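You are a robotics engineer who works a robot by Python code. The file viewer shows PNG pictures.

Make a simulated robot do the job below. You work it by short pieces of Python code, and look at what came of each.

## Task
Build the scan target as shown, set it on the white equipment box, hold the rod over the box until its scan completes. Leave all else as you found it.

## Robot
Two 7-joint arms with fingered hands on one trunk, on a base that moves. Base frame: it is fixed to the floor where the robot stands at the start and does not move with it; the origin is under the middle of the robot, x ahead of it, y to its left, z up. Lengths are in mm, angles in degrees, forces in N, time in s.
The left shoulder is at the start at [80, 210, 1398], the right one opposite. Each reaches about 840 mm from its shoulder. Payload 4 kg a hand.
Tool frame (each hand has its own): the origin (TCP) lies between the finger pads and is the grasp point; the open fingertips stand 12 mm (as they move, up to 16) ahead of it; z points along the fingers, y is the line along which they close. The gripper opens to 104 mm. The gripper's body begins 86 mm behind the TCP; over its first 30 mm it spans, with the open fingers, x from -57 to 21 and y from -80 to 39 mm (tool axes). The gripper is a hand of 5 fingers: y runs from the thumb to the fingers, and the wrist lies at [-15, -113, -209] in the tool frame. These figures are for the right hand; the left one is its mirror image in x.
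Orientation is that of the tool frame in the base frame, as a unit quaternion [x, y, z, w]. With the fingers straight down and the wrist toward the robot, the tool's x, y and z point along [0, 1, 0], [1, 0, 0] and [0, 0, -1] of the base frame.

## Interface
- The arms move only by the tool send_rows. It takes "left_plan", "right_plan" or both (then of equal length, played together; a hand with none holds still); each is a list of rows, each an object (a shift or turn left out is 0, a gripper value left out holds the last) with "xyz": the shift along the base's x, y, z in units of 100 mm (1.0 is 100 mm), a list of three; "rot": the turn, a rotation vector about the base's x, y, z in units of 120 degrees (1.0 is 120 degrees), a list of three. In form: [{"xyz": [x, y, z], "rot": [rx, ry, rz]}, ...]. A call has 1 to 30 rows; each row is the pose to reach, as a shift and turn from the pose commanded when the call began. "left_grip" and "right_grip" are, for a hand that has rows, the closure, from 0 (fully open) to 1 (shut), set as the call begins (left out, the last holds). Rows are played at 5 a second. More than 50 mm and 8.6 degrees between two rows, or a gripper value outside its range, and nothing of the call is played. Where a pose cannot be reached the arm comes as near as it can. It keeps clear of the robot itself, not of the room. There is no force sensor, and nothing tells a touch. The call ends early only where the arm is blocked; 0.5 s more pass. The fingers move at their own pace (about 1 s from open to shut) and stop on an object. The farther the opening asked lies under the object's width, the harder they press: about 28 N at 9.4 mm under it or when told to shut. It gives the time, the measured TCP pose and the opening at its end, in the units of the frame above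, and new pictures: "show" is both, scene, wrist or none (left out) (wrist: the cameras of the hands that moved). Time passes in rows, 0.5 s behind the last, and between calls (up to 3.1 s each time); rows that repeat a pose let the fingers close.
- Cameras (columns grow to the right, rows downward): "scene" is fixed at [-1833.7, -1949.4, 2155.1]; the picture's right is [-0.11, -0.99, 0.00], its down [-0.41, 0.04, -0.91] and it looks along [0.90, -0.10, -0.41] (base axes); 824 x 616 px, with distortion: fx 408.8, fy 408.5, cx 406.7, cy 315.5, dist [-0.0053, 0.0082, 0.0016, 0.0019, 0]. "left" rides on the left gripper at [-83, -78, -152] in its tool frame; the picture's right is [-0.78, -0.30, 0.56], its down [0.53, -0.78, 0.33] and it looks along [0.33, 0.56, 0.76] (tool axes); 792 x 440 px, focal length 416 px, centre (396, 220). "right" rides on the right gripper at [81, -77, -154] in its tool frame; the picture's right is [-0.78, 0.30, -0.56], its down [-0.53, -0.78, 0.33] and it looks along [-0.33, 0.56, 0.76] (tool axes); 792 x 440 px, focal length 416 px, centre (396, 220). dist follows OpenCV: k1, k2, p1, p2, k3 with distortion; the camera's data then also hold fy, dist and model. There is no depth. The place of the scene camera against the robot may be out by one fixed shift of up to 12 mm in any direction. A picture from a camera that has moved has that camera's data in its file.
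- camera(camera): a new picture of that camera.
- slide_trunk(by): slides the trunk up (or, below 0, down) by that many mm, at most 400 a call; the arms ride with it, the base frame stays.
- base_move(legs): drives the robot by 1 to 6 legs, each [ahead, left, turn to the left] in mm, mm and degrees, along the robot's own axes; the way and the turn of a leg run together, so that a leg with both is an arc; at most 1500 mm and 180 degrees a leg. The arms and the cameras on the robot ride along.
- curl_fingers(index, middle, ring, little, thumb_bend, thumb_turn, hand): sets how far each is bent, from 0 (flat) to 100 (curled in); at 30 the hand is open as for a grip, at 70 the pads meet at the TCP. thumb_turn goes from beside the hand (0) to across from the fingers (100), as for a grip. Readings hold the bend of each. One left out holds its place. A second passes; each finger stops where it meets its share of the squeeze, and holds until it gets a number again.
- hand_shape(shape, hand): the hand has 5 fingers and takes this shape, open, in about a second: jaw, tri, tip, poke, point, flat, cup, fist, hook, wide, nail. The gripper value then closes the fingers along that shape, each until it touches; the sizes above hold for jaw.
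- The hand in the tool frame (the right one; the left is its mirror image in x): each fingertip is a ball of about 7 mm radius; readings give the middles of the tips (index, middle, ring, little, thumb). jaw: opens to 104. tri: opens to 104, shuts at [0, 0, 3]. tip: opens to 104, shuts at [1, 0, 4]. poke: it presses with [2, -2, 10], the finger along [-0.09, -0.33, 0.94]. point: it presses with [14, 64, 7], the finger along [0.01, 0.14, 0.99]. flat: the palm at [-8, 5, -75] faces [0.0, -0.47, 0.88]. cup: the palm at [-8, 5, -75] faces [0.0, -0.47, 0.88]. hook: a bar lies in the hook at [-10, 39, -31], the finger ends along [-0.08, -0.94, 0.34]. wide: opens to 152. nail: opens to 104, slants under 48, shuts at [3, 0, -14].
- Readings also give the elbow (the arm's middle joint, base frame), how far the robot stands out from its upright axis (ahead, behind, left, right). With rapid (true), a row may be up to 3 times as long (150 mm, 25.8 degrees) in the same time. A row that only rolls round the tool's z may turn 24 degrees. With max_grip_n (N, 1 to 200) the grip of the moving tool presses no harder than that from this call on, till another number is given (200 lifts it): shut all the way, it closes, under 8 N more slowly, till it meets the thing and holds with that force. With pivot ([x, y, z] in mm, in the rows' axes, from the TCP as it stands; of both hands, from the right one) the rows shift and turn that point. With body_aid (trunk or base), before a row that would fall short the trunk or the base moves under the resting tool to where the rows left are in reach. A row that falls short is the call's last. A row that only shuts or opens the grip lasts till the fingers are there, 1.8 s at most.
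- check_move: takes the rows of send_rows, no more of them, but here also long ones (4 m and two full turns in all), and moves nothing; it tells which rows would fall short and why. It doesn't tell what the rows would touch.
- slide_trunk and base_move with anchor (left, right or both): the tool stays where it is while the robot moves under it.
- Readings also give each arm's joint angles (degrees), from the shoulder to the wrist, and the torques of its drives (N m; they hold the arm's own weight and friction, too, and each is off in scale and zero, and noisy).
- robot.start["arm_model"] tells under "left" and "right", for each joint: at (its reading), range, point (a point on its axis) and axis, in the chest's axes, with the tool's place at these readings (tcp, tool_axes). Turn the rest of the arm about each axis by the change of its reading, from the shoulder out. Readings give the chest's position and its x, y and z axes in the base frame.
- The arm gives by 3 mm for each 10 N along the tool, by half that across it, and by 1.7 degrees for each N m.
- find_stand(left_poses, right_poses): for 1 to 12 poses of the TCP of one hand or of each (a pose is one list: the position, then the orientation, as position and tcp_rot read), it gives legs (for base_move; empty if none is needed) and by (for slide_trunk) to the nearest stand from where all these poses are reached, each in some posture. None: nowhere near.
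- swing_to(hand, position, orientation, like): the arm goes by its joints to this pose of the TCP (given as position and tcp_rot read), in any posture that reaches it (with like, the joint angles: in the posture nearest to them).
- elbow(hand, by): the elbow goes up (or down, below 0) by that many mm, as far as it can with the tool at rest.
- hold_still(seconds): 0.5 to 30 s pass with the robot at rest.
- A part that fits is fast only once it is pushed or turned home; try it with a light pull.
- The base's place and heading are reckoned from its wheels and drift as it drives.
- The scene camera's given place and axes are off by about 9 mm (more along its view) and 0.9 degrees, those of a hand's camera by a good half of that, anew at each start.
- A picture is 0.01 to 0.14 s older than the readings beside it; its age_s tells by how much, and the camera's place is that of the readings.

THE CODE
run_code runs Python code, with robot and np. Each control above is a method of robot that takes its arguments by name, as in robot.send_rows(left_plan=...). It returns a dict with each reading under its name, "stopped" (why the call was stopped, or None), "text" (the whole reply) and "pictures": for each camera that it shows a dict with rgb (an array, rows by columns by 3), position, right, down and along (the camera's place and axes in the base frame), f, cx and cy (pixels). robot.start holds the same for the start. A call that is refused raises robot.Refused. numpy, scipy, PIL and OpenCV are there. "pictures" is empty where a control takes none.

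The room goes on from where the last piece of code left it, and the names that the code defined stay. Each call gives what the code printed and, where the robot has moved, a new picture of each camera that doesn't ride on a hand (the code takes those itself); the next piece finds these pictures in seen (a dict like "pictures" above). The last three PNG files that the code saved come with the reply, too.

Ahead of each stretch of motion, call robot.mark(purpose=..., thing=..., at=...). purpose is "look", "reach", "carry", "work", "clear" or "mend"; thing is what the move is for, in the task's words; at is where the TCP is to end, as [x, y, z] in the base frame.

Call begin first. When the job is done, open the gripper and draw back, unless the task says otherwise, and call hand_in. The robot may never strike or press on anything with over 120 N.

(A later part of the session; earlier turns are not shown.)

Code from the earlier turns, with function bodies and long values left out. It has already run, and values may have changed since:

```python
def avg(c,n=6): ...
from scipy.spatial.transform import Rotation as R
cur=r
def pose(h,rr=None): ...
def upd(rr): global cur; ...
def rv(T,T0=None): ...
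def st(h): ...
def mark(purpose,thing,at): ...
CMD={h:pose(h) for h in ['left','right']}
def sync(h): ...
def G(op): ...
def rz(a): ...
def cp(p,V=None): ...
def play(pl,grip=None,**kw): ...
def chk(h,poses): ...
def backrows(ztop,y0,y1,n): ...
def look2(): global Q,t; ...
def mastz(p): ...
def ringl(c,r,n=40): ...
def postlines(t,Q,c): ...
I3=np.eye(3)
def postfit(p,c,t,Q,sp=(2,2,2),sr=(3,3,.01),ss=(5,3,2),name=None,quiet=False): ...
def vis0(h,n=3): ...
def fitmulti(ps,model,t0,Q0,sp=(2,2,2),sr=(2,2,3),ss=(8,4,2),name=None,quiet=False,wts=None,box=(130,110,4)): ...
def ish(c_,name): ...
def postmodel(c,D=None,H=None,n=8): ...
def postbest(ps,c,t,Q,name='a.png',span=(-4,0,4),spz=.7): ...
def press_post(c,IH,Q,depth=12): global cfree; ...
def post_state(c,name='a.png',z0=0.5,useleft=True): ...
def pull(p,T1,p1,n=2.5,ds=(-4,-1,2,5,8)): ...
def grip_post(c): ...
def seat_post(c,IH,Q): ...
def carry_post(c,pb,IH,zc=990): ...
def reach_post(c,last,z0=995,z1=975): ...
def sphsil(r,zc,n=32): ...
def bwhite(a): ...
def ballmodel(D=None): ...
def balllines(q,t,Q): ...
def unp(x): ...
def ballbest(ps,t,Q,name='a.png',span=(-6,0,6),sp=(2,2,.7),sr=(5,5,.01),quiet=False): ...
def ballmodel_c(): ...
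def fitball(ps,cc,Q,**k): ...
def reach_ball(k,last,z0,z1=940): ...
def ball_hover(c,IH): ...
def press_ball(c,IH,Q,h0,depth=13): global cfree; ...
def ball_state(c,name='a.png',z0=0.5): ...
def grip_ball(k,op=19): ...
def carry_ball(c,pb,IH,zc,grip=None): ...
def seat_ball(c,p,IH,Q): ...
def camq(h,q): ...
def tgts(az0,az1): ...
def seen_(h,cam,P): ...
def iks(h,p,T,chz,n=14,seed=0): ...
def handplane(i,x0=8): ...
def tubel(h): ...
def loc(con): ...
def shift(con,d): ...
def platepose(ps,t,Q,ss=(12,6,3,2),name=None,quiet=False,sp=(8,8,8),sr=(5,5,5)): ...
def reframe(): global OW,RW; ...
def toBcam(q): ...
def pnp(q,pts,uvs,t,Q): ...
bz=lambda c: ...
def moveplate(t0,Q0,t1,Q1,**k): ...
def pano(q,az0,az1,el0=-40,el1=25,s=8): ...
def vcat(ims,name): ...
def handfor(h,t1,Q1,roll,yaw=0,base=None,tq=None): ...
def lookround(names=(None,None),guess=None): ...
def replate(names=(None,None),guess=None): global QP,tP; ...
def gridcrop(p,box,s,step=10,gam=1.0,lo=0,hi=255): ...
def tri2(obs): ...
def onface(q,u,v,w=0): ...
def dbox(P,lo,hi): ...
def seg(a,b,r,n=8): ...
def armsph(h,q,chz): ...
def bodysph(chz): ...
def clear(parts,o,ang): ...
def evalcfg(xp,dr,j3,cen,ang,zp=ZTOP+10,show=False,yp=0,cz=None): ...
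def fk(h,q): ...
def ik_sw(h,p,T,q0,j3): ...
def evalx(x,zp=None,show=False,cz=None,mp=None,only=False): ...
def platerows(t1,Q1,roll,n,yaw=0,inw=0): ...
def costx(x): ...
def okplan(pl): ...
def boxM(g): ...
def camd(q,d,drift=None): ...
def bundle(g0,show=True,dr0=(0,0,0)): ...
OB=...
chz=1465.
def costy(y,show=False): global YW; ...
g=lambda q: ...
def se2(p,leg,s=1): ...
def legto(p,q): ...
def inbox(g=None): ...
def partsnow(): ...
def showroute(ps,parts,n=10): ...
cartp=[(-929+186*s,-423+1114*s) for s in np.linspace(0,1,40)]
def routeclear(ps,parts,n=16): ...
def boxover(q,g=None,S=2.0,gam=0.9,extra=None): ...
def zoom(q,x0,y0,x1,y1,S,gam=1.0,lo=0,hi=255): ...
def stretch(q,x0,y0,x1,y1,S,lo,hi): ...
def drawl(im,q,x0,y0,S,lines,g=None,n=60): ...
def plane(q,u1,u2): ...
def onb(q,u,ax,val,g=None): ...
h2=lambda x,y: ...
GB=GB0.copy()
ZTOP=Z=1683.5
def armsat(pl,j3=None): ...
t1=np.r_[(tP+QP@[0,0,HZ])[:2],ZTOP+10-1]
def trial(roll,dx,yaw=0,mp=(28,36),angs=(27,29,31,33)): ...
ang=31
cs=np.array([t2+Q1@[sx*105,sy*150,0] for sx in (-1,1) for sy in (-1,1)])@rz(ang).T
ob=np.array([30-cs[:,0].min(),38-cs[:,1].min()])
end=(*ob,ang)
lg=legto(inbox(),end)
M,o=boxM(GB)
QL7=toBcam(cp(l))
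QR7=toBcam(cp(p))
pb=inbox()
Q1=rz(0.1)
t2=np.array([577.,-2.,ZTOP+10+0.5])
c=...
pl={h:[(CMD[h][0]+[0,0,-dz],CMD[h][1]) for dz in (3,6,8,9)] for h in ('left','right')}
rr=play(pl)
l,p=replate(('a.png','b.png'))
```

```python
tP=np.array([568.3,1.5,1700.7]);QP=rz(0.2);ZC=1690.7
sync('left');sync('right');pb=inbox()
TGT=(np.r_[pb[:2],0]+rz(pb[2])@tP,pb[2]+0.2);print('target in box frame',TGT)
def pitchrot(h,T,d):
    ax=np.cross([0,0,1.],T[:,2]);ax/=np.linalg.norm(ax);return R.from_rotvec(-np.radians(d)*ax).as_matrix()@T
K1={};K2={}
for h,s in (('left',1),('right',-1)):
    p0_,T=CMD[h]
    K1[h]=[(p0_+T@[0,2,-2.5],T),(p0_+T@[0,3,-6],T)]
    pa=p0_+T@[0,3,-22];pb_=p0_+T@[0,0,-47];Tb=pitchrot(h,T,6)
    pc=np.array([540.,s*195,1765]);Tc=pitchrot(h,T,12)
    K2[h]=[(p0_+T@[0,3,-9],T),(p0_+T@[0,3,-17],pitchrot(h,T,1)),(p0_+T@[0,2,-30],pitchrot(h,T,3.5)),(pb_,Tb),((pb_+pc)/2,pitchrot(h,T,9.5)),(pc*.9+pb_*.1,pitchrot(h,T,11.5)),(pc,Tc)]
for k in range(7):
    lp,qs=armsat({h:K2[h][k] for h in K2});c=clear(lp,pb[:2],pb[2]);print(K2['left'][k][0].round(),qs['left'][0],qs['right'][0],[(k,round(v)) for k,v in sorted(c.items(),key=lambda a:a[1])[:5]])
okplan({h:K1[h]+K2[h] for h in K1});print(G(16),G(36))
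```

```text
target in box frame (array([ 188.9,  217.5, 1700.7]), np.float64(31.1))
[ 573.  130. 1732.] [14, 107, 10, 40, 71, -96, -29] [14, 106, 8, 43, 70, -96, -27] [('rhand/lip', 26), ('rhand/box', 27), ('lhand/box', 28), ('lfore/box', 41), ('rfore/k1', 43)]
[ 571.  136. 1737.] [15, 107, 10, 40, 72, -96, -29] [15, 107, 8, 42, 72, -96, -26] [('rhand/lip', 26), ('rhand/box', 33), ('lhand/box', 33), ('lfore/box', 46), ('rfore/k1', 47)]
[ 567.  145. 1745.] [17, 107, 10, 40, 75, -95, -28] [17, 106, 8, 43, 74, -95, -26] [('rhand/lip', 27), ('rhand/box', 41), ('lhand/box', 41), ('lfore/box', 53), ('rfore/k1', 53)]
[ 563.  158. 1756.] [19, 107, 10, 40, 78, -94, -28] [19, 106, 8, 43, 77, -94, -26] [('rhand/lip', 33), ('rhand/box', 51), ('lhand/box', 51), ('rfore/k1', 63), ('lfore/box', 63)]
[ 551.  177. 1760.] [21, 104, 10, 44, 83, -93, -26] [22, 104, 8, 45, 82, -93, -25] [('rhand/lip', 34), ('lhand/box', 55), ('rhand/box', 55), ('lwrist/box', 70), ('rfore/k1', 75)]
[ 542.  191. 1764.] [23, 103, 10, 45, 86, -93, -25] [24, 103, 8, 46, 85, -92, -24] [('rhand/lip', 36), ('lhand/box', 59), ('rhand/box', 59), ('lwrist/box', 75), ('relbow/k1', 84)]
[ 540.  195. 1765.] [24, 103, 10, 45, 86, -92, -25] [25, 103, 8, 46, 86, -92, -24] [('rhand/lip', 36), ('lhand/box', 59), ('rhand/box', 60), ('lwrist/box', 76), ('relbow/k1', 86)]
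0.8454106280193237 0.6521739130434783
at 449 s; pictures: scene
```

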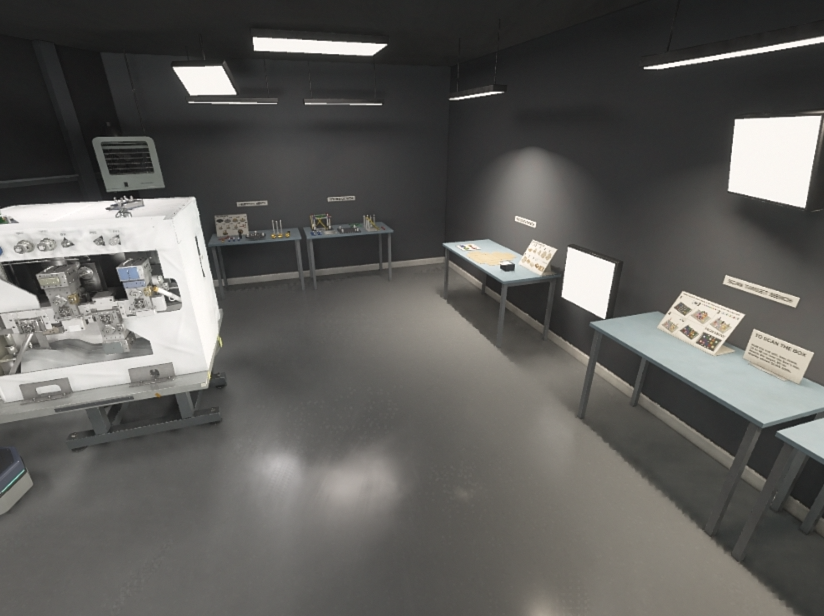

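```python
mark('clear','scan target',K2['right'][-1][0])
rr=play(K1,grip={'left':G(17),'right':G(17)});print(cur['left_opening'],cur['right_opening']);st('left');st('right')
assert min(cur['left_opening'],cur['right_opening'])>10
rr=play(K2,grip={'left':G(37),'right':G(37)});st('left');st('right')
l=vis0('left',8);p=vis0('right',8)
for q_ in (l,p):
    t,Q,s=platepose([q_],tP,QP,ss=(8,4,2),quiet=True);print(t,rv(Q,I3),s)
QL8=toBcam(cp(l));QR8=toBcam(cp(p))
zoom(QL8,0,0,792,440,2).save('a.png');zoom(QR8,0,0,792,440,2).save('b.png')
```

```text
19.0 18.4
left tcp [ 571.3  129.5 1721.5] rot [-31.2 -37.9 -59.5] open 19.0 q [13.4, 103.2, 9.8, 46.4, 71.3, -97.3, -26.1] t 450.9
right tcp [ 568.7 -126.7 1720.8] rot [ 29.2 -37.1  58.5] open 18.4 q [14.2, 103.6, 8.2, 48.0, 70.7, -97.9, -24.6] t 450.9
left tcp [ 538.9  196.2 1757.5] rot [-39.3 -47.5 -57.4] open 37.0 q [19.2, 101.3, 19.2, 50.8, 76.4, -97.9, -23.2] t 453.4
right tcp [ 538.6 -197.3 1758.8] rot [ 36.8 -46.6  56.5] open 37.5 q [20.5, 102.7, 17.9, 50.3, 75.8, -98.3, -23.1] t 453.4
[ 566.5    3.7 1700.6] [-0.1  0.2  0.2] 216.48878184795745
[ 570.2    0.  1698.7] [0.1 0.1 0.1] 264.3445308006728
at 453 s; pictures: scene, a.png, b.png
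```

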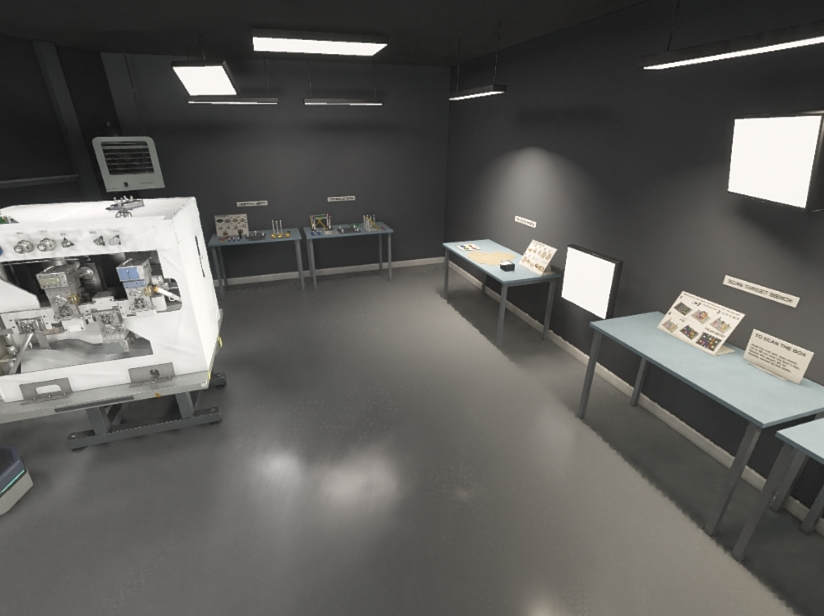

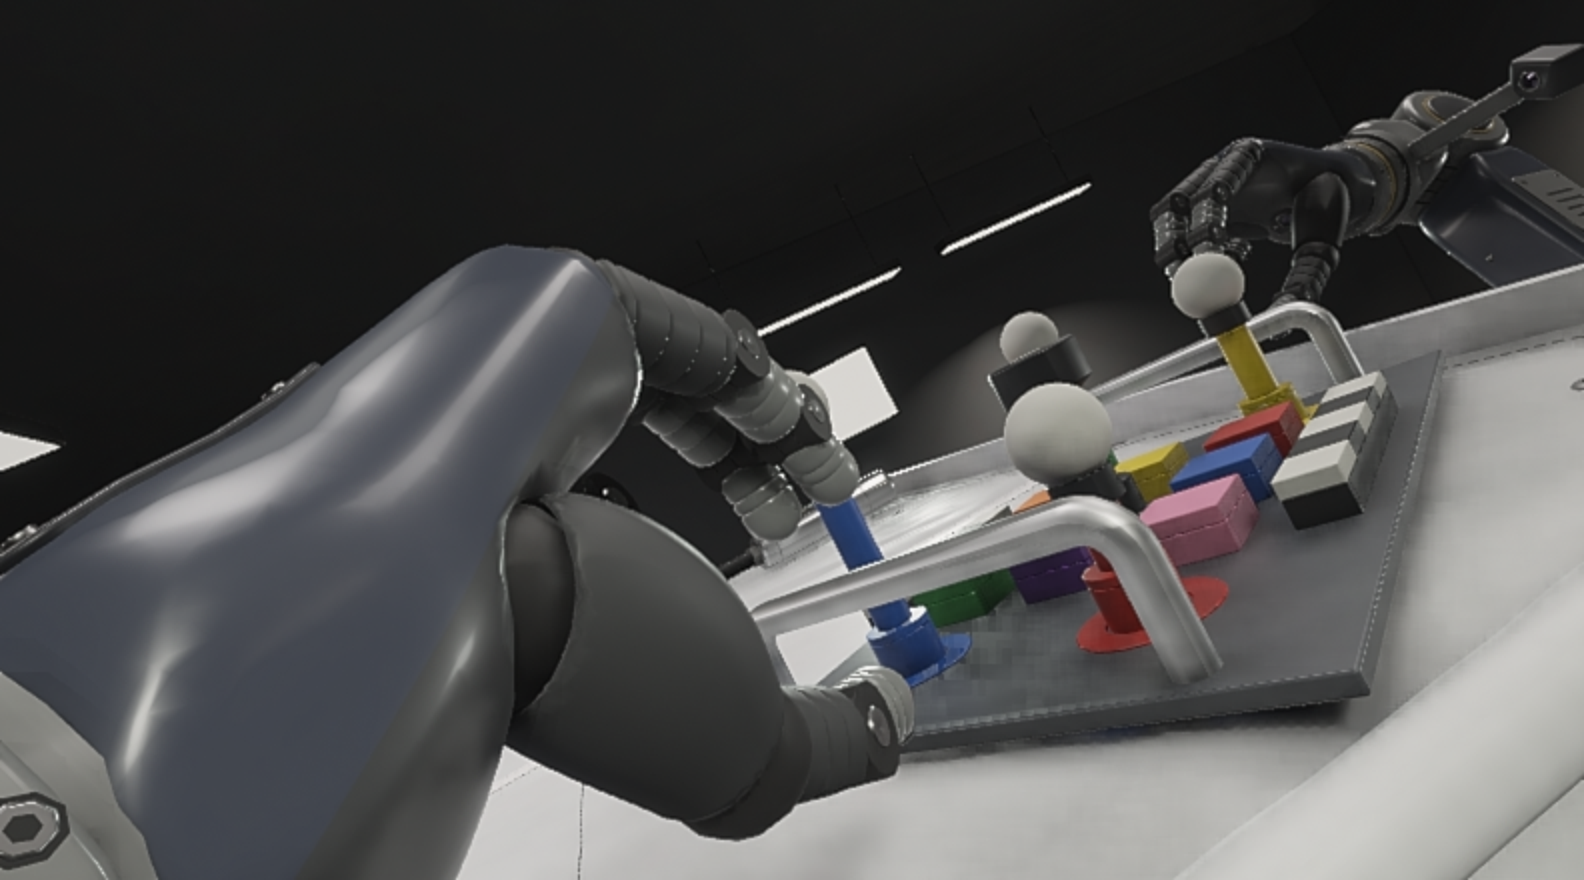

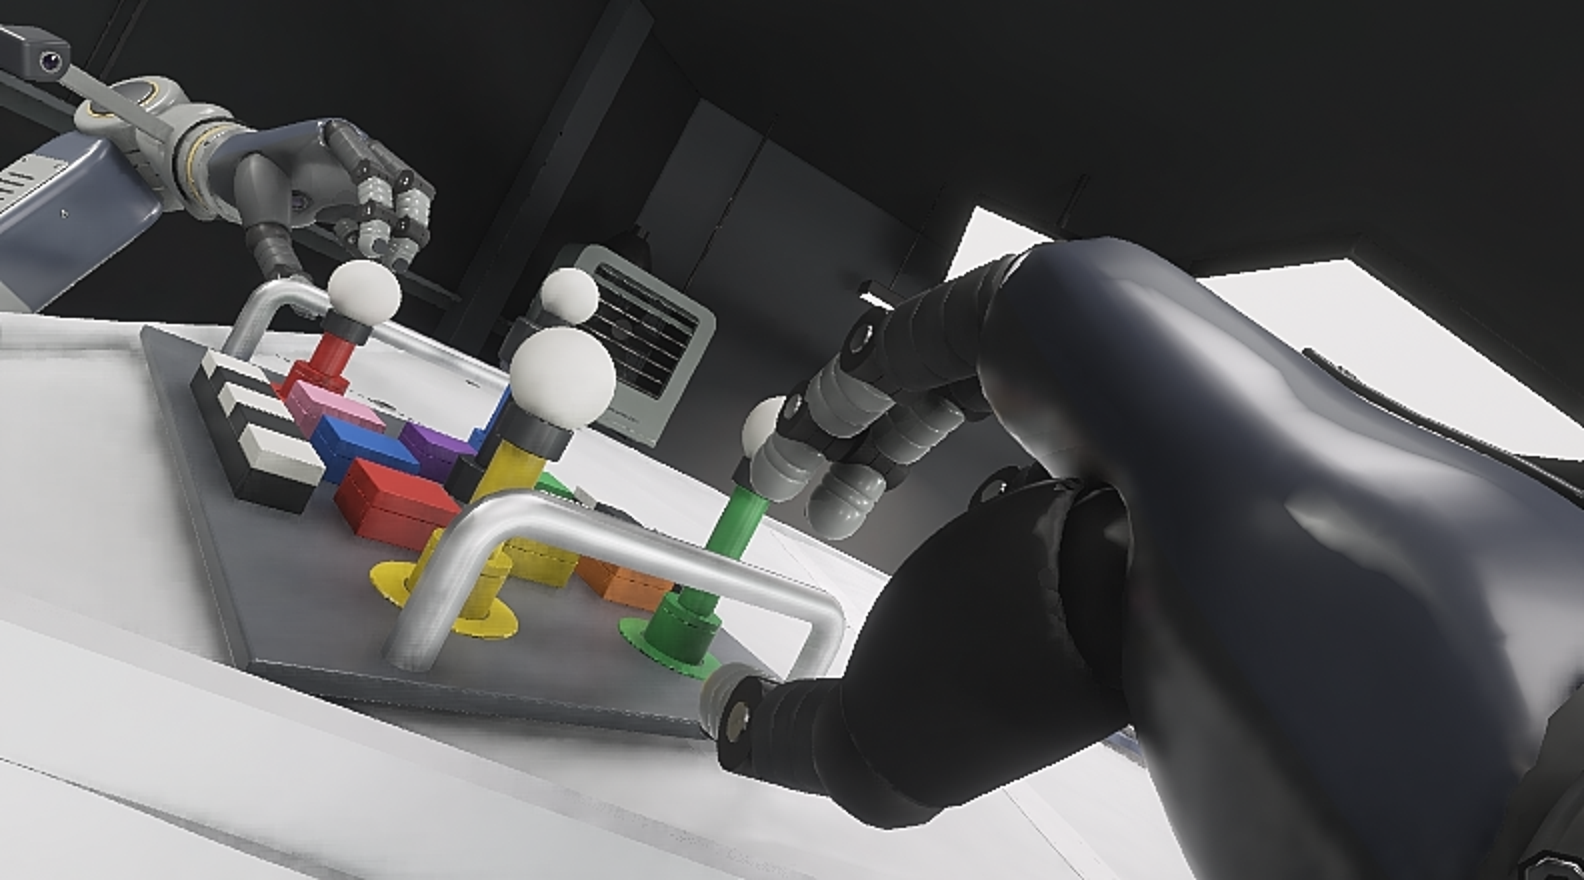

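```python
QL8=toBcam(cp(vis0('left',16)))
zoom(QL8,280,220,480,320,8,0.8,0,240).save('a.png')
S3=avg('scene',16);zoom(S3,95,185,160,225,22,1.3,40,255).save('b.png')
M,o=boxM(GB)
for u in [(440,243),(380,277),(365,285)]: print(onb(QL8,u,2,1708).round())
```

```text
[ 969.   20. 1708.]
[ 893.  226. 1708.]
[ 891.  268. 1708.]
at 453 s; pictures: a.png, b.png
```

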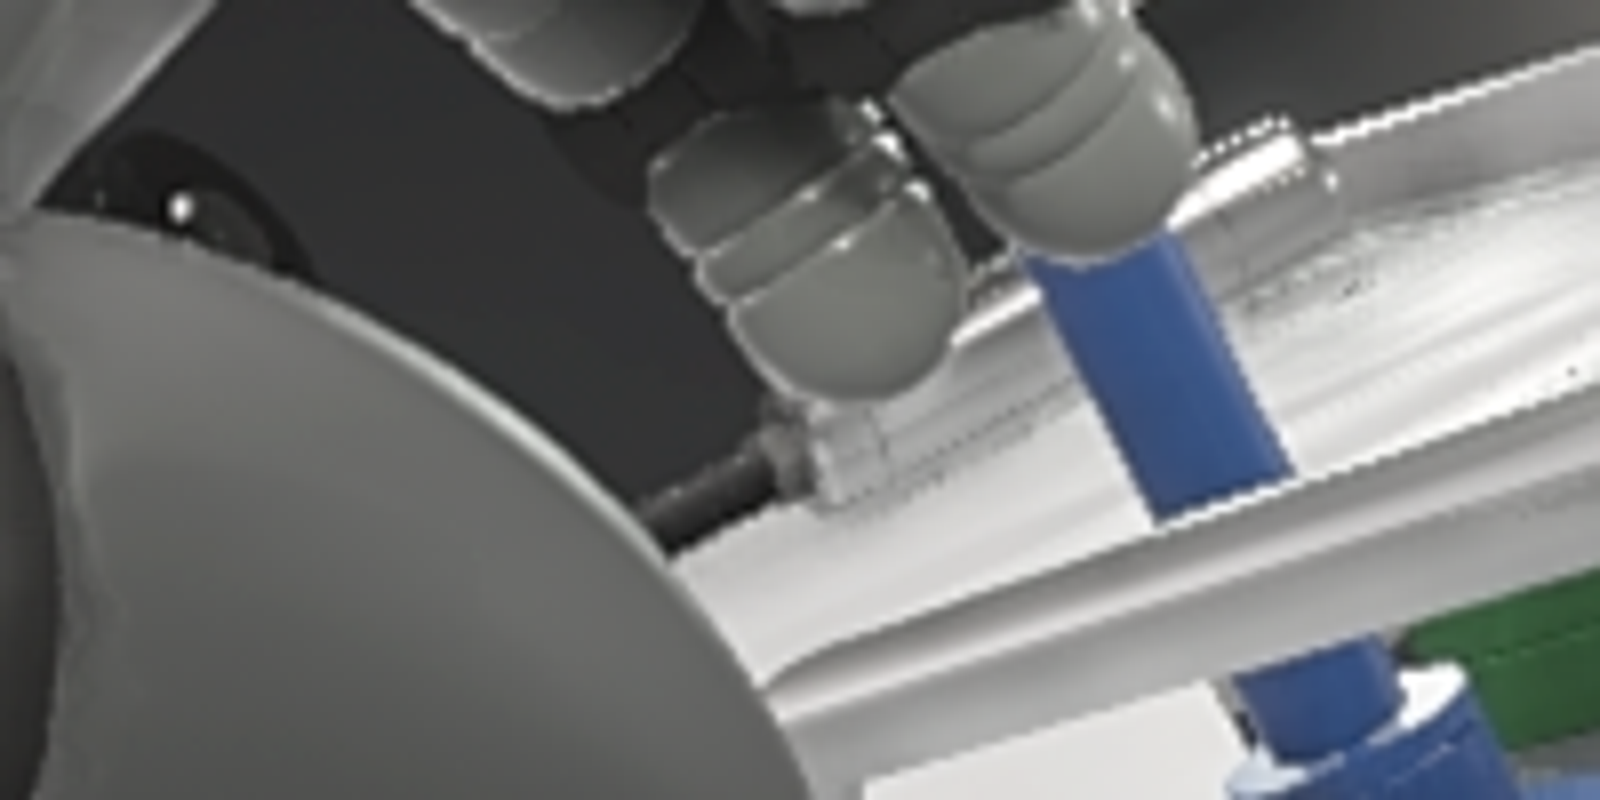

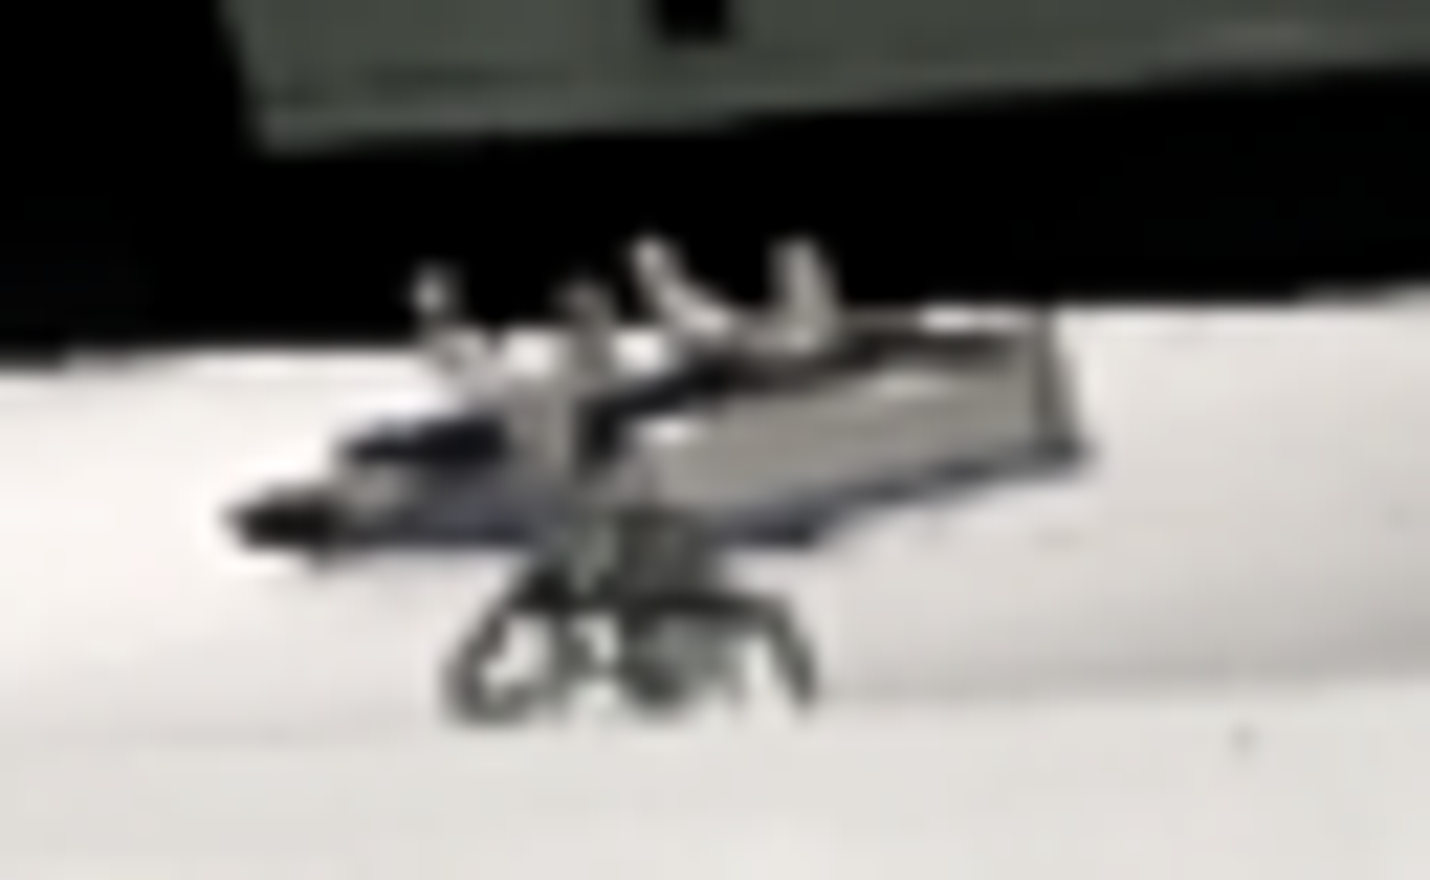

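```python
am=robot.start['arm_model']['right']
print(am)
best=[]
for j1 in range(-90,181,15):
    b=None
    for j2 in (90,100,108):
        for j3 in range(-60,61,15):
            for j4 in range(0,130,10):
                q=np.array([j1,j2,j3,j4,0,0,0.]);pp,T,pts,axs=fk('right',q)
                if b is None or pts[5][2]>b[0]: b=(pts[5][2],q[:4],pts[3]+[0,0,chz],pts[5]+[0,0,chz])
    print(b[1],b[2].round(),b[3].round())
```

```text
{'at': [54.88, 76.12, -39.58, 95.75, 58.47, -105.67, 17.77], 'range': [[-107.0, 107.0], [-66.0, 124.0], [-147.0, 147.0], [2.0, 147.0], [-164.0, 164.0], [-115.0, 115.0], [-172.0, 172.0]], 'point': [[76.2, -209.3, 70.4], [76.4, -209.3, 0.4], [126.7, -280.8, -21.0], [231.6, -451.9, -86.0], [273.6, -408.3, -8.9], [389.2, -348.3, 148.2], [431.5, -348.3, 92.4]], 'axis': [[0.0026, -0.0005, -1.0], [-0.818, -0.5753, -0.0018], [0.5591, -0.7942, -0.2381], [-0.5441, -0.5681, 0.6174], [0.5664, 0.2941, 0.7698], [0.2431, -0.9522, 0.185], [0.6052, -0.0002, -0.7961]], 'slides': [False, False, False, False, False, False, False], 'tcp': [503.5, -333.3, -60.6], 'tool_axes': [[-0.0001, 1.0, -0.0003], [1.0, 0.0001, 0.0042], [0.0042, -0.0003, -1.0]]}
[-90. 108.   0.  70.] [  76.   82. 1539.] [  75.   73. 1840.]
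[-75. 108.   0.  70.] [ 152.   72. 1539.] [ 148.   63. 1840.]
[-60. 108.   0.  70.] [ 222.   43. 1539.] [ 216.   35. 1840.]
[-45. 108.   0.  70.] [ 282.   -3. 1540.] [ 275.  -10. 1840.]
[-30. 108.   0.  70.] [ 329.  -64. 1540.] [ 320.  -68. 1840.]
[-15. 108.   0.  70.] [ 358. -134. 1540.] [ 348. -136. 1840.]
[  0. 108.   0.  70.] [ 368. -209. 1540.] [ 357. -209. 1840.]
[ 15. 108.   0.  70.] [ 358. -285. 1540.] [ 348. -282. 1840.]
[ 30. 108.   0.  70.] [ 329. -355. 1540.] [ 320. -350. 1840.]
[ 45. 108.   0.  70.] [ 282. -415. 1540.] [ 275. -409. 1840.]
[ 60. 108.   0.  70.] [ 222. -462. 1540.] [ 216. -453. 1840.]
[ 75. 108.   0.  70.] [ 152. -491. 1539.] [ 148. -482. 1840.]
[ 90. 108.   0.  70.] [  76. -501. 1539.] [  75. -491. 1840.]
[105. 108.   0.  70.] [   1. -491. 1539.] [   2. -482. 1840.]
[120. 108.   0.  70.] [ -70. -462. 1539.] [ -66. -453. 1839.]
[135. 108.   0.  70.] [-130. -415. 1539.] [-124. -409. 1839.]
[150. 108.   0.  70.] [-176. -355. 1539.] [-169. -350. 1839.]
[165. 108.   0.  70.] [-205. -285. 1538.] [-197. -282. 1839.]
[180. 108.   0.  70.] [-215. -209. 1538.] [-207. -209. 1839.]
at 453 s; pictures: none, as the robot has not moved
```

```python
for j1 in (20,50,75,95):
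    for j2 in (110,114,120):
        q=np.array([j1,j2,0,60,60,-95,-20.]);pp,T,pts,axs=fk('right',q);pp=pp+[0,0,chz]
        t=chk('right',[(pp,T)]);print(j1,j2,pp.round(),round(pts[5][2]+chz),' | '.join(t)[:420])
```

```text
20 110 [ 542. -165. 1772.] 1849 every row is in reach | right fingertips at the last pose, as now bent (base frame): [[670.0, 13.0, 1778.0], [668.0, -4.0, 1781.0], [602.0, -8.0, 1805.0], [596.0, -17.0, 1811.0], [629.0, 3.0, 1745.0]]
20 114 [ 521. -157. 1800.] 1870 every row is in reach | right fingertips at the last pose, as now bent (base frame): [[662.0, 35.0, 1807.0], [660.0, 18.0, 1811.0], [594.0, 16.0, 1833.0], [587.0, 7.0, 1840.0], [622.0, 23.0, 1773.0]]
20 120 [ 486. -144. 1840.] 1899 right hand would fall short: row 1 (row 1: the arm would meet the robot's body; short by 41.0 mm and 14.0 degrees; no clear posture reaches the last pose from here; it does with the tool turned by [6.0, -8.0, 11.0] degrees about the base axes; with body_aid the robot looks for a place from which the rows are in reach) | right fingertips at the last pose, as now bent (base frame): [[649.0, 72.0, 1846.0], [647.0, 55.0,
50 110 [ 502. -404. 1772.] 1849 right hand would fall short: row 1 (row 1: the arm would meet the robot's body; short by 108.0 mm and 28.0 degrees; no clear posture reaches the last pose from here; it does with the base -141.0 mm ahead and -141.0 to the left; it does with the tool turned by [-9.0, -12.0, 3.0] degrees about the base axes; with body_aid the robot looks for a place from which the rows are in reach) | right fingertips at the last pose,
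50 114 [ 487. -387. 1800.] 1870 right hand would fall short: row 1 (row 1: the arm would meet the robot's body; short by 119.0 mm and 34.0 degrees; no clear posture reaches the last pose from here; it does with the base -141.0 mm ahead and -141.0 to the left; it does with the tool turned by [-9.0, -11.0, 4.0] degrees about the base axes; with body_aid the robot looks for a place from which the rows are in reach) | right fingertips at the last pose,
50 120 [ 463. -358. 1840.] 1899 right hand would fall short: row 1 (row 1: the arm would meet the robot's body; short by 130.0 mm and 40.0 degrees; no clear posture reaches the last pose from here; it does with the tool turned by [-18.0, -22.0, 10.0] degrees about the base axes; with body_aid the robot looks for a place from which the rows are in reach) | right fingertips at the last pose, as now bent (base frame): [[472.0, -59.0, 1846.0], [461.0, 
75 110 [ 379. -566. 1772.] 1849 right hand would fall short: row 1 (row 1: the arm would meet the robot's body; short by 270.0 mm and 53.0 degrees; no clear posture reaches the last pose from here; it does with the base -212.0 mm ahead and -212.0 to the left; it does with the tool turned by [-4.0, -11.0, 9.0] degrees about the base axes; with body_aid the robot looks for a place from which the rows are in reach) | right fingertips at the last pose,
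75 114 [ 374. -544. 1800.] 1870 right hand would fall short: row 1 (row 1: the arm would meet the robot's body; short by 275.0 mm and 58.0 degrees; no clear posture reaches the last pose from here; it does with the base -212.0 mm ahead and -212.0 to the left; it does with the tool turned by [-13.0, -7.0, 4.0] degrees about the base axes; with body_aid the robot looks for a place from which the rows are in reach) | right fingertips at the last pose,
75 120 [ 364. -508. 1840.] 1898 right hand would fall short: row 1 (row 1: the arm would meet the robot's body; short by 273.0 mm and 62.0 degrees; no clear posture reaches the last pose from here; it does with the tool turned by [-25.0, -12.0, 10.0] degrees about the base axes; with body_aid the robot looks for a place from which the rows are in reach) | right fingertips at the last pose, as now bent (base frame): [[290.0, -87.0, 1846.0], [275.0, 
95 110 [ 239. -648. 1771.] 1848 right hand would fall short: row 1 (row 1: the arm would meet the robot's body; short by 397.0 mm and 72.0 degrees; no clear posture reaches the last pose from here; it does with the base -318.0 mm ahead and -318.0 to the left; it does with the tool turned by [-8.0, -9.0, 9.0] degrees about the base axes; with body_aid the robot looks for a place from which the rows are in reach) | right fingertips at the last pose, 
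95 114 [ 241. -626. 1800.] 1870 right hand would fall short: row 1 (row 1: the arm would meet the robot's body; short by 395.0 mm and 75.0 degrees; no clear posture reaches the last pose from here; it does with the base -318.0 mm ahead and -318.0 to the left; it does with the tool turned by [-14.0, -2.0, 4.0] degrees about the base axes; with body_aid the robot looks for a place from which the rows are in reach) | right fingertips at the last pose,
95 120 [ 244. -589. 1840.] 1898 right hand would fall short: row 1 (row 1: the arm would meet the robot's body; short by 389.0 mm and 79.0 degrees; no clear posture reaches the last pose from here; it does with the tool turned by [-28.0, -3.0, 10.0] degrees about the base axes; with body_aid the robot looks for a place from which the rows are in reach) | right fingertips at the last pose, as now bent (base frame): [[146.0, -52.0, 1846.0], [129.0, -
at 453 s; pictures: scene
```

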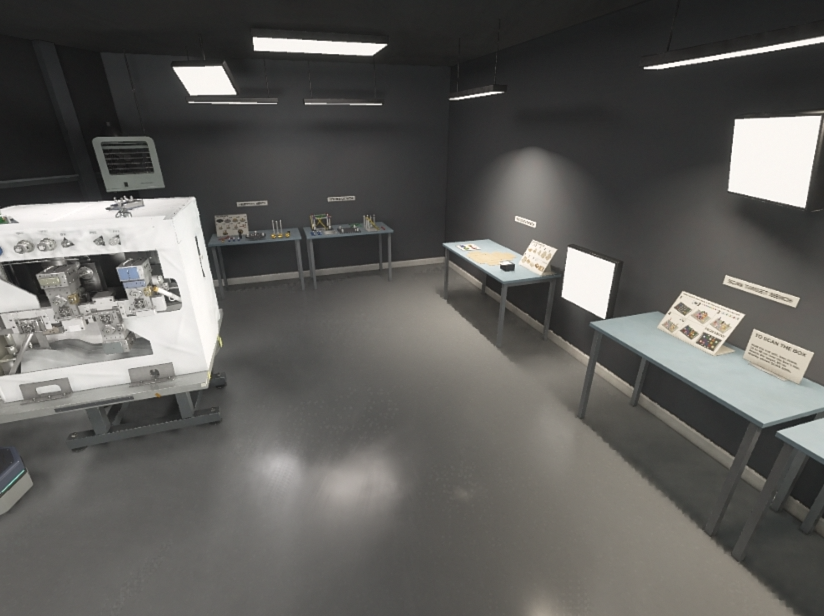

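```python
import re
def short(t):
    t=t[0]
    if t.startswith('every'): return 'ok'
    m=re.search(r"\(row (\d+): ([^;]*); short by ([\d.]+) mm and ([\d.]+) deg",t)
    return (m.group(2)[-14:]+' '+m.group(3)+'/'+m.group(4)+(' ALT' if 'no clear posture' not in t and 'no posture' not in t else '')) if m else t[:200]
for j1 in (-30,-15,0,10,20,30,40):
    out=[]
    for j2 in (104,108,112,115,118,122):
        q=np.array([j1,j2,0,58,60,-95,-20.]);pp,T,pts,axs=fk('right',q);pp=pp+[0,0,chz]
        out.append((j2,round(pts[5][2]+chz),short(chk('right',[(pp,T)]))))
    print(j1,out)
```

```text
-30 [(104, 1811, 'ok'), (108, 1836, 'ok'), (112, 1859, 'ok'), (115, 1875, "e robot's body 30.0/3.0"), (118, 1890, "e robot's body 57.0/5.0"), (122, 1908, "e robot's body 95.0/8.0")]
-15 [(104, 1811, 'ok'), (108, 1836, 'ok'), (112, 1859, 'ok'), (115, 1875, 'ok'), (118, 1890, "e robot's body 27.0/2.0"), (122, 1908, "e robot's body 67.0/6.0")]
0 [(104, 1811, 'ok'), (108, 1836, 'ok'), (112, 1859, 'ok'), (115, 1875, 'ok'), (118, 1890, "e robot's body 19.0/2.0"), (122, 1908, "e robot's body 58.0/7.0")]
10 [(104, 1811, 'ok'), (108, 1836, 'ok'), (112, 1859, 'ok'), (115, 1875, 'ok'), (118, 1890, "e robot's body 24.0/5.0"), (122, 1908, "e robot's body 57.0/11.0")]
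20 [(104, 1811, 'ok'), (108, 1836, 'ok'), (112, 1859, 'ok'), (115, 1875, "e robot's body 9.0/5.0"), (118, 1890, "e robot's body 26.0/11.0"), (122, 1908, "e robot's body 52.0/17.0")]
30 [(104, 1811, 'ok'), (108, 1836, 'ok'), (112, 1859, "e robot's body 10.0/8.0"), (115, 1875, "e robot's body 22.0/15.0"), (118, 1890, "e robot's body 34.0/20.0"), (122, 1908, "e robot's body 56.0/24.0")]
40 [(104, 1811, 'ok'), (108, 1836, 'ok'), (112, 1859, "e robot's body 55.0/20.0"), (115, 1875, "e robot's body 66.0/25.0"), (118, 1890, "e robot's body 74.0/29.0"), (122, 1908, "e robot's body 86.0/33.0")]
at 453 s; pictures: scene
```

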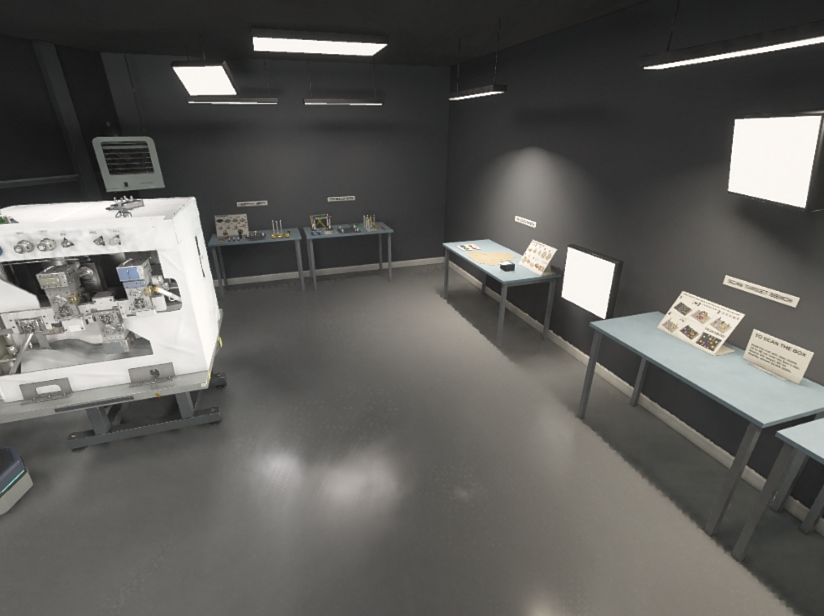

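```python
OB['k4']=([700,-105,1555],[900,0,1635]);OB['instr2']=([830,-120,1200],[1060,0,1470])
def tgtclear(parts,o_,ang):
    out={}
    for nm,s in parts.items():
        s=np.array(s);P=(s[:,:3]@rz(ang).T+np.r_[o_,0]-TGT[0])@rz(TGT[1])
        out[nm+'/tgt']=min((dbox(P,[-105,-150,-10],[105,150,50])-s[:,3]).min(),(dbox(P,[-75,-115,0],[75,115,118])-s[:,3]).min())
    return out
def handsph(h,pp,T,tips=None):
    m=1 if h=='right' else -1
    tips=tips or cur[h+'_fingertips'];return [(*(pp+T@np.array(t)),9) for t in tips]+[(*(pp+T@[m*x,y,z]),14) for x in (8,-15,-38) for y,z in ((40,-30),(35,-65),(10,-95))]
def partsnow():
    parts={}
    for h in ('left','right'):
        q=np.array(cur[h+'_joint angles']);parts.update({h[0]+k:v for k,v in armsph(h,q,chz).items()});parts[h[0]+'fing']=handsph(h,*pose(h))
    parts.update(bodysph(chz));return parts
def routeclear(ps,parts,n=16,top=8):
    best={}
    for p,q in zip(ps[:-1],ps[1:]):
        lg=legto(p,q)
        for s in np.linspace(0,1,n+1):
            r=se2(p,lg,s);c=clear(parts,r[:2],r[2]);c.update(tgtclear(parts,r[:2],r[2]));c['base/cart']=min(np.linalg.norm(np.array(cartp)-r[:2],axis=1))-300
            for k,v in c.items(): best[k]=min(best.get(k,1e9),v)
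    return [(k,round(v)) for k,v in sorted(best.items(),key=lambda a:a[1])[:top]]
parts=partsnow();pb=inbox();p1=se2(pb,[-230,0,0]);print(p1,routeclear([pb,p1],parts))
for p2 in [(-430,-600,55),(-400,-650,60),(-350,-680,65),(-300,-700,70)]:
    print(p2,routeclear([p1,p2,(720,-700,90)],parts,25), np.round(legto(p1,p2)),np.round(legto(p2,(720,-700,90))))
```

```text
[-495.3 -193.8   30.9] [('rfing/lip', 17), ('rhand/lip', 29), ('lfing/tgt', 30), ('rfing/tgt', 32), ('lhand/tgt', 40), ('lfing/box', 41), ('rfing/box', 42), ('rhand/tgt', 45)]
(-430, -600, 55) [('rfing/lip', 86), ('base/cart', 90), ('rhand/lip', 96), ('rfing/box', 103), ('rhand/box', 109), ('rfing/k4', 113), ('lfing/k3', 123), ('rhand/k4', 126)] [-231. -344.   24.] [  254. -1145.    35.]
(-400, -650, 60) [('rfing/lip', 86), ('base/cart', 90), ('rhand/lip', 96), ('rfing/box', 103), ('rhand/box', 109), ('rfing/k4', 113), ('lfing/k3', 123), ('rhand/k4', 126)] [-261. -392.   29.] [  244. -1107.    30.]
(-350, -680, 65) [('rfing/lip', 86), ('base/cart', 90), ('rhand/lip', 96), ('rfing/box', 103), ('rhand/box', 109), ('rfing/k4', 113), ('lfing/k3', 123), ('rhand/k4', 126)] [-268. -440.   34.] [  214. -1057.    25.]
(-300, -700, 70) [('rfing/lip', 86), ('base/cart', 90), ('rhand/lip', 96), ('rfing/box', 103), ('rhand/box', 109), ('rfing/k4', 113), ('lfing/k3', 123), ('rhand/k4', 126)] [-271. -482.   39.] [  178. -1010.    20.]
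at 453 s; pictures: none, as the robot has not moved
```

```python
M,o=boxM(GB)
def toBb(X): return [round(float(v),1) for v in o+M@np.array(X,float)]
p1=se2(pb,[-215,0,0]);robot.mark(purpose='clear',thing='scan target',at=toBb(np.r_[p1[:2],0]+rz(p1[2])@pose('right')[0]))
rr=upd(robot.base_move(legs=[[-215,0,0]]));reframe();print(rr['stopped'],inbox())
QL9=toBcam(cp(vis0('left',8)));QR9=toBcam(cp(vis0('right',8)))
assert rr['stopped'] is None
p1=inbox();p2=(-350,-680,65);p3=(700,-700,90);print(routeclear([p1,p2,p3],partsnow(),25))
robot.mark(purpose='reach',thing='rod',at=toBb(np.r_[p3[:2],0]+rz(p3[2])@pose('right')[0]))
rr=upd(robot.base_move(legs=[legto(p1,p2),legto(p2,p3)]));reframe();print(rr['stopped'],inbox())
QL10=toBcam(cp(vis0('left',12)));QR10=toBcam(cp(vis0('right',12)))
boxover(QL10).save('a.png');boxover(QR10).save('b.png');zoom(QL9,0,0,792,440,2).save('c.png')
```

```text
None [-478.8 -185.    30.7]
[('rfing/lip', 83), ('rhand/lip', 90), ('rfing/box', 99), ('rhand/box', 104), ('base/cart', 105), ('rfing/k4', 116), ('lfing/tgt', 122), ('rhand/k4', 124)]
None [ 698.4 -707.5   88.6]
at 464 s; pictures: scene, a.png, b.png, c.png
```

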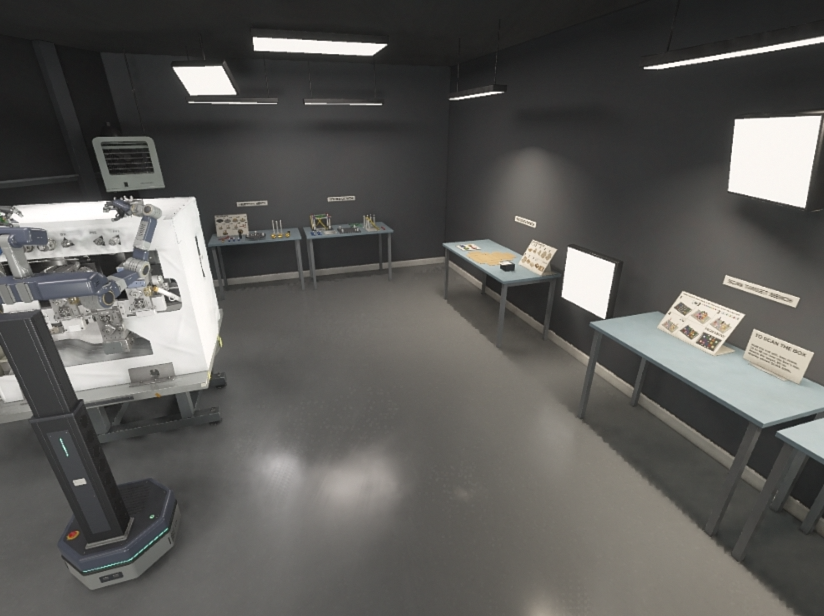

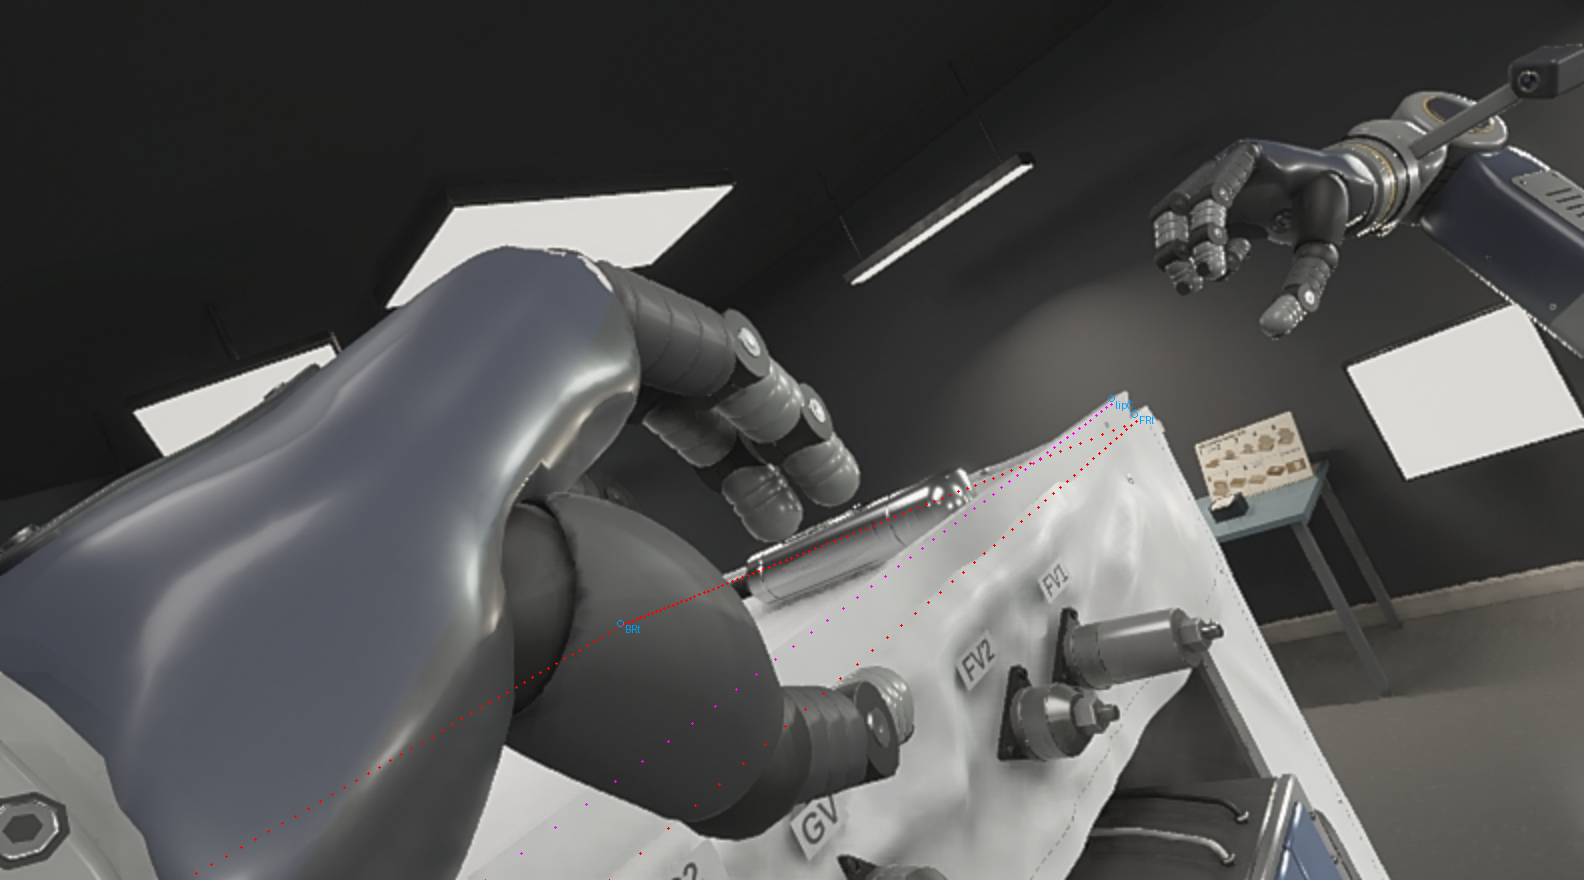

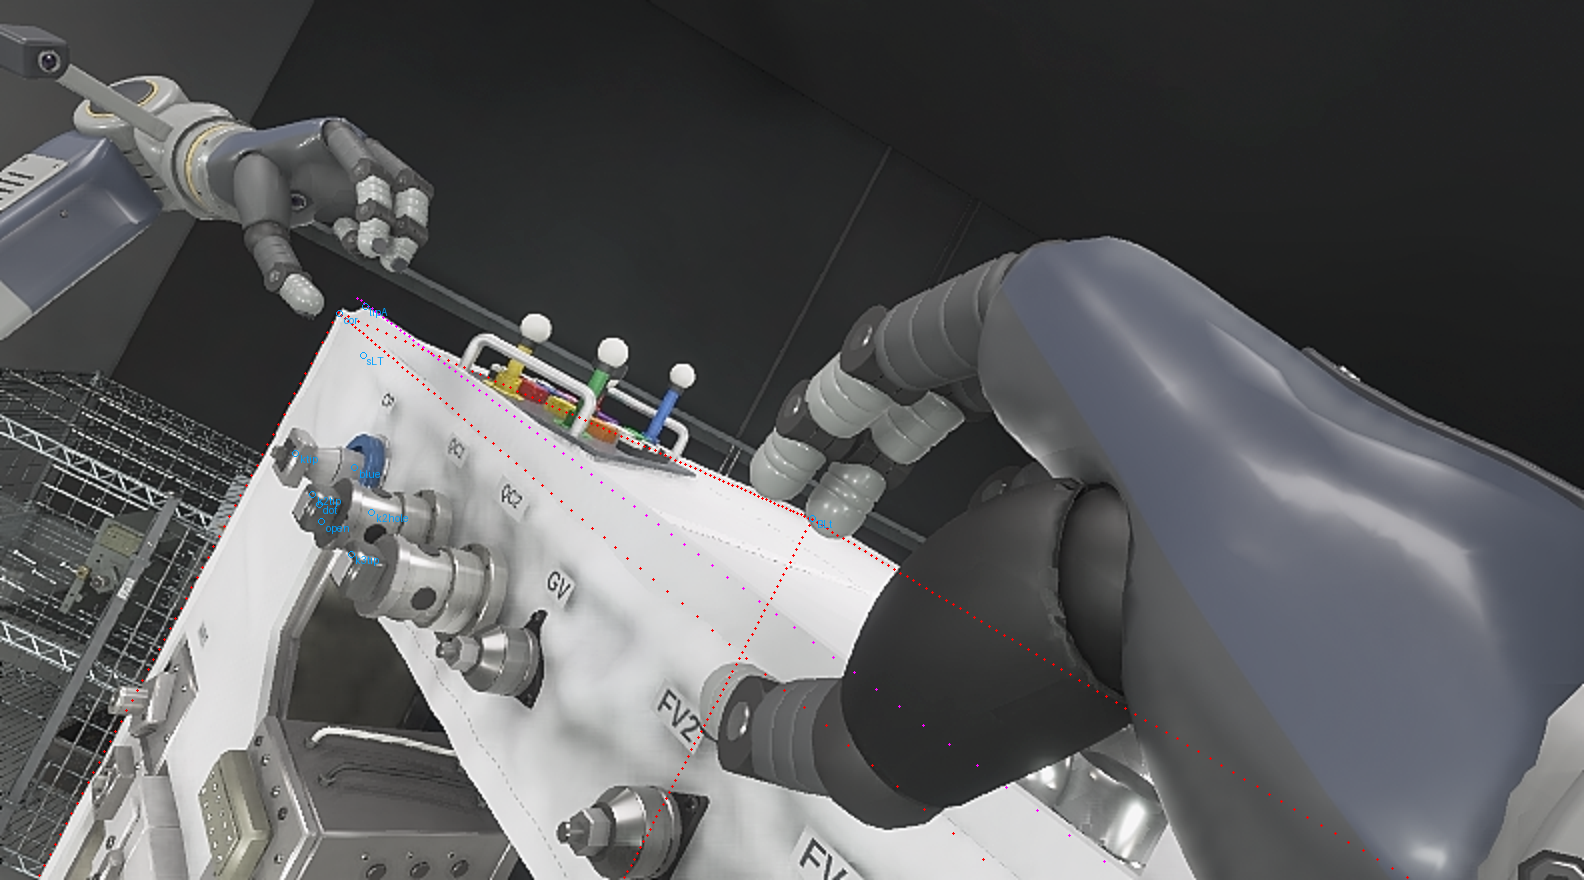

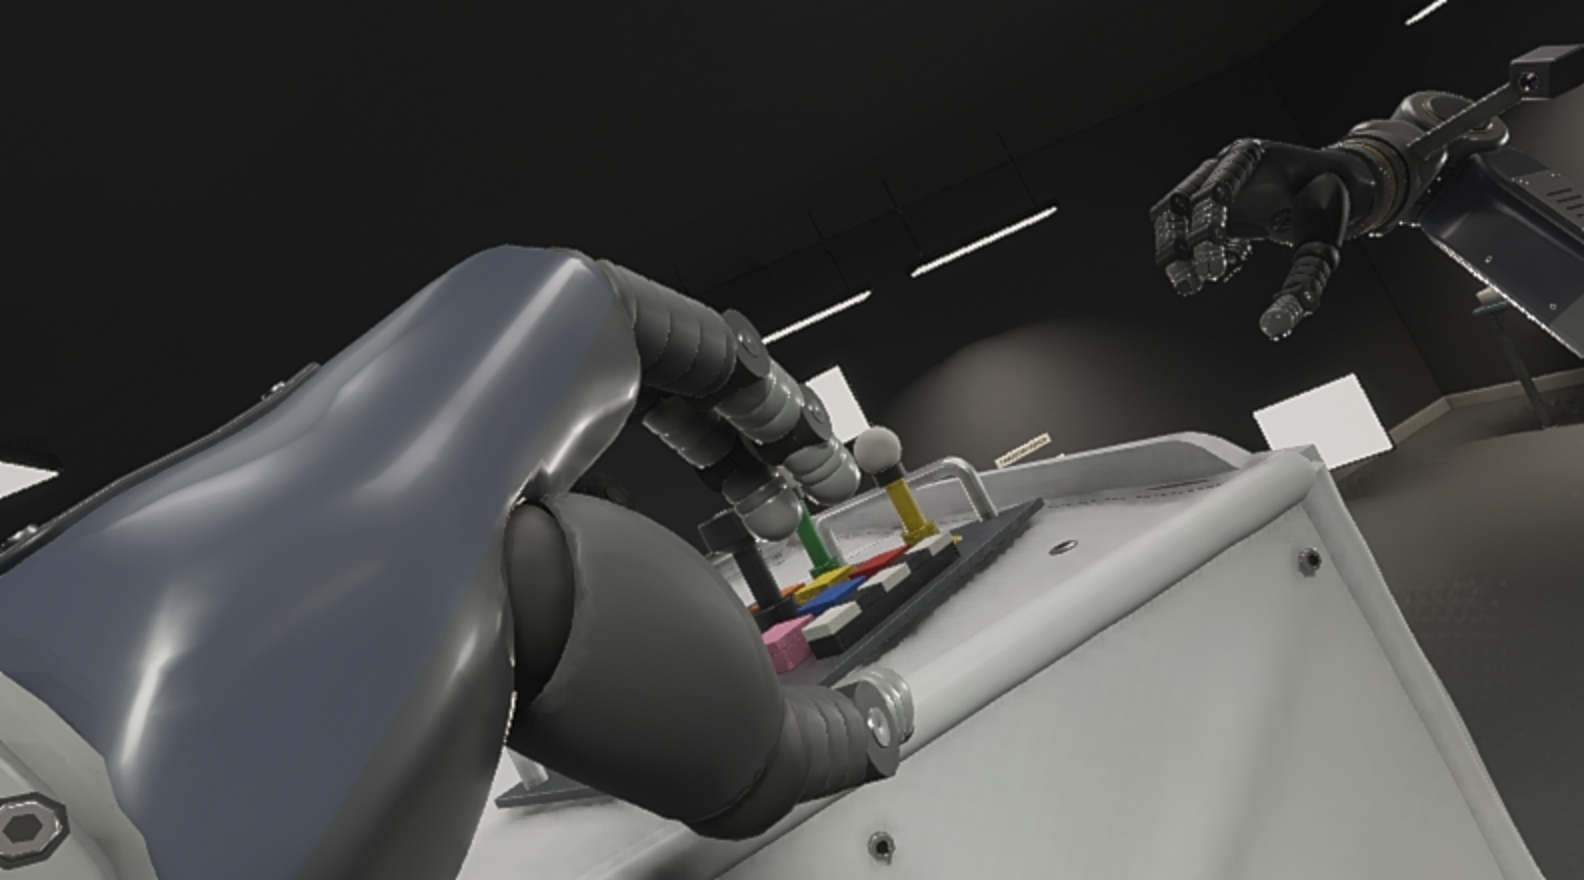

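```python
zoom(QL10,345,215,515,315,9,0.9,0,250).save('a.png')
zoom(QR10,490,350,610,440,10,1.0,0,255).save('b.png')
zoom(QR10,210,140,370,260,9,1.0,0,255).save('c.png')
```

```text
at 464 s; pictures: a.png, b.png, c.png
```

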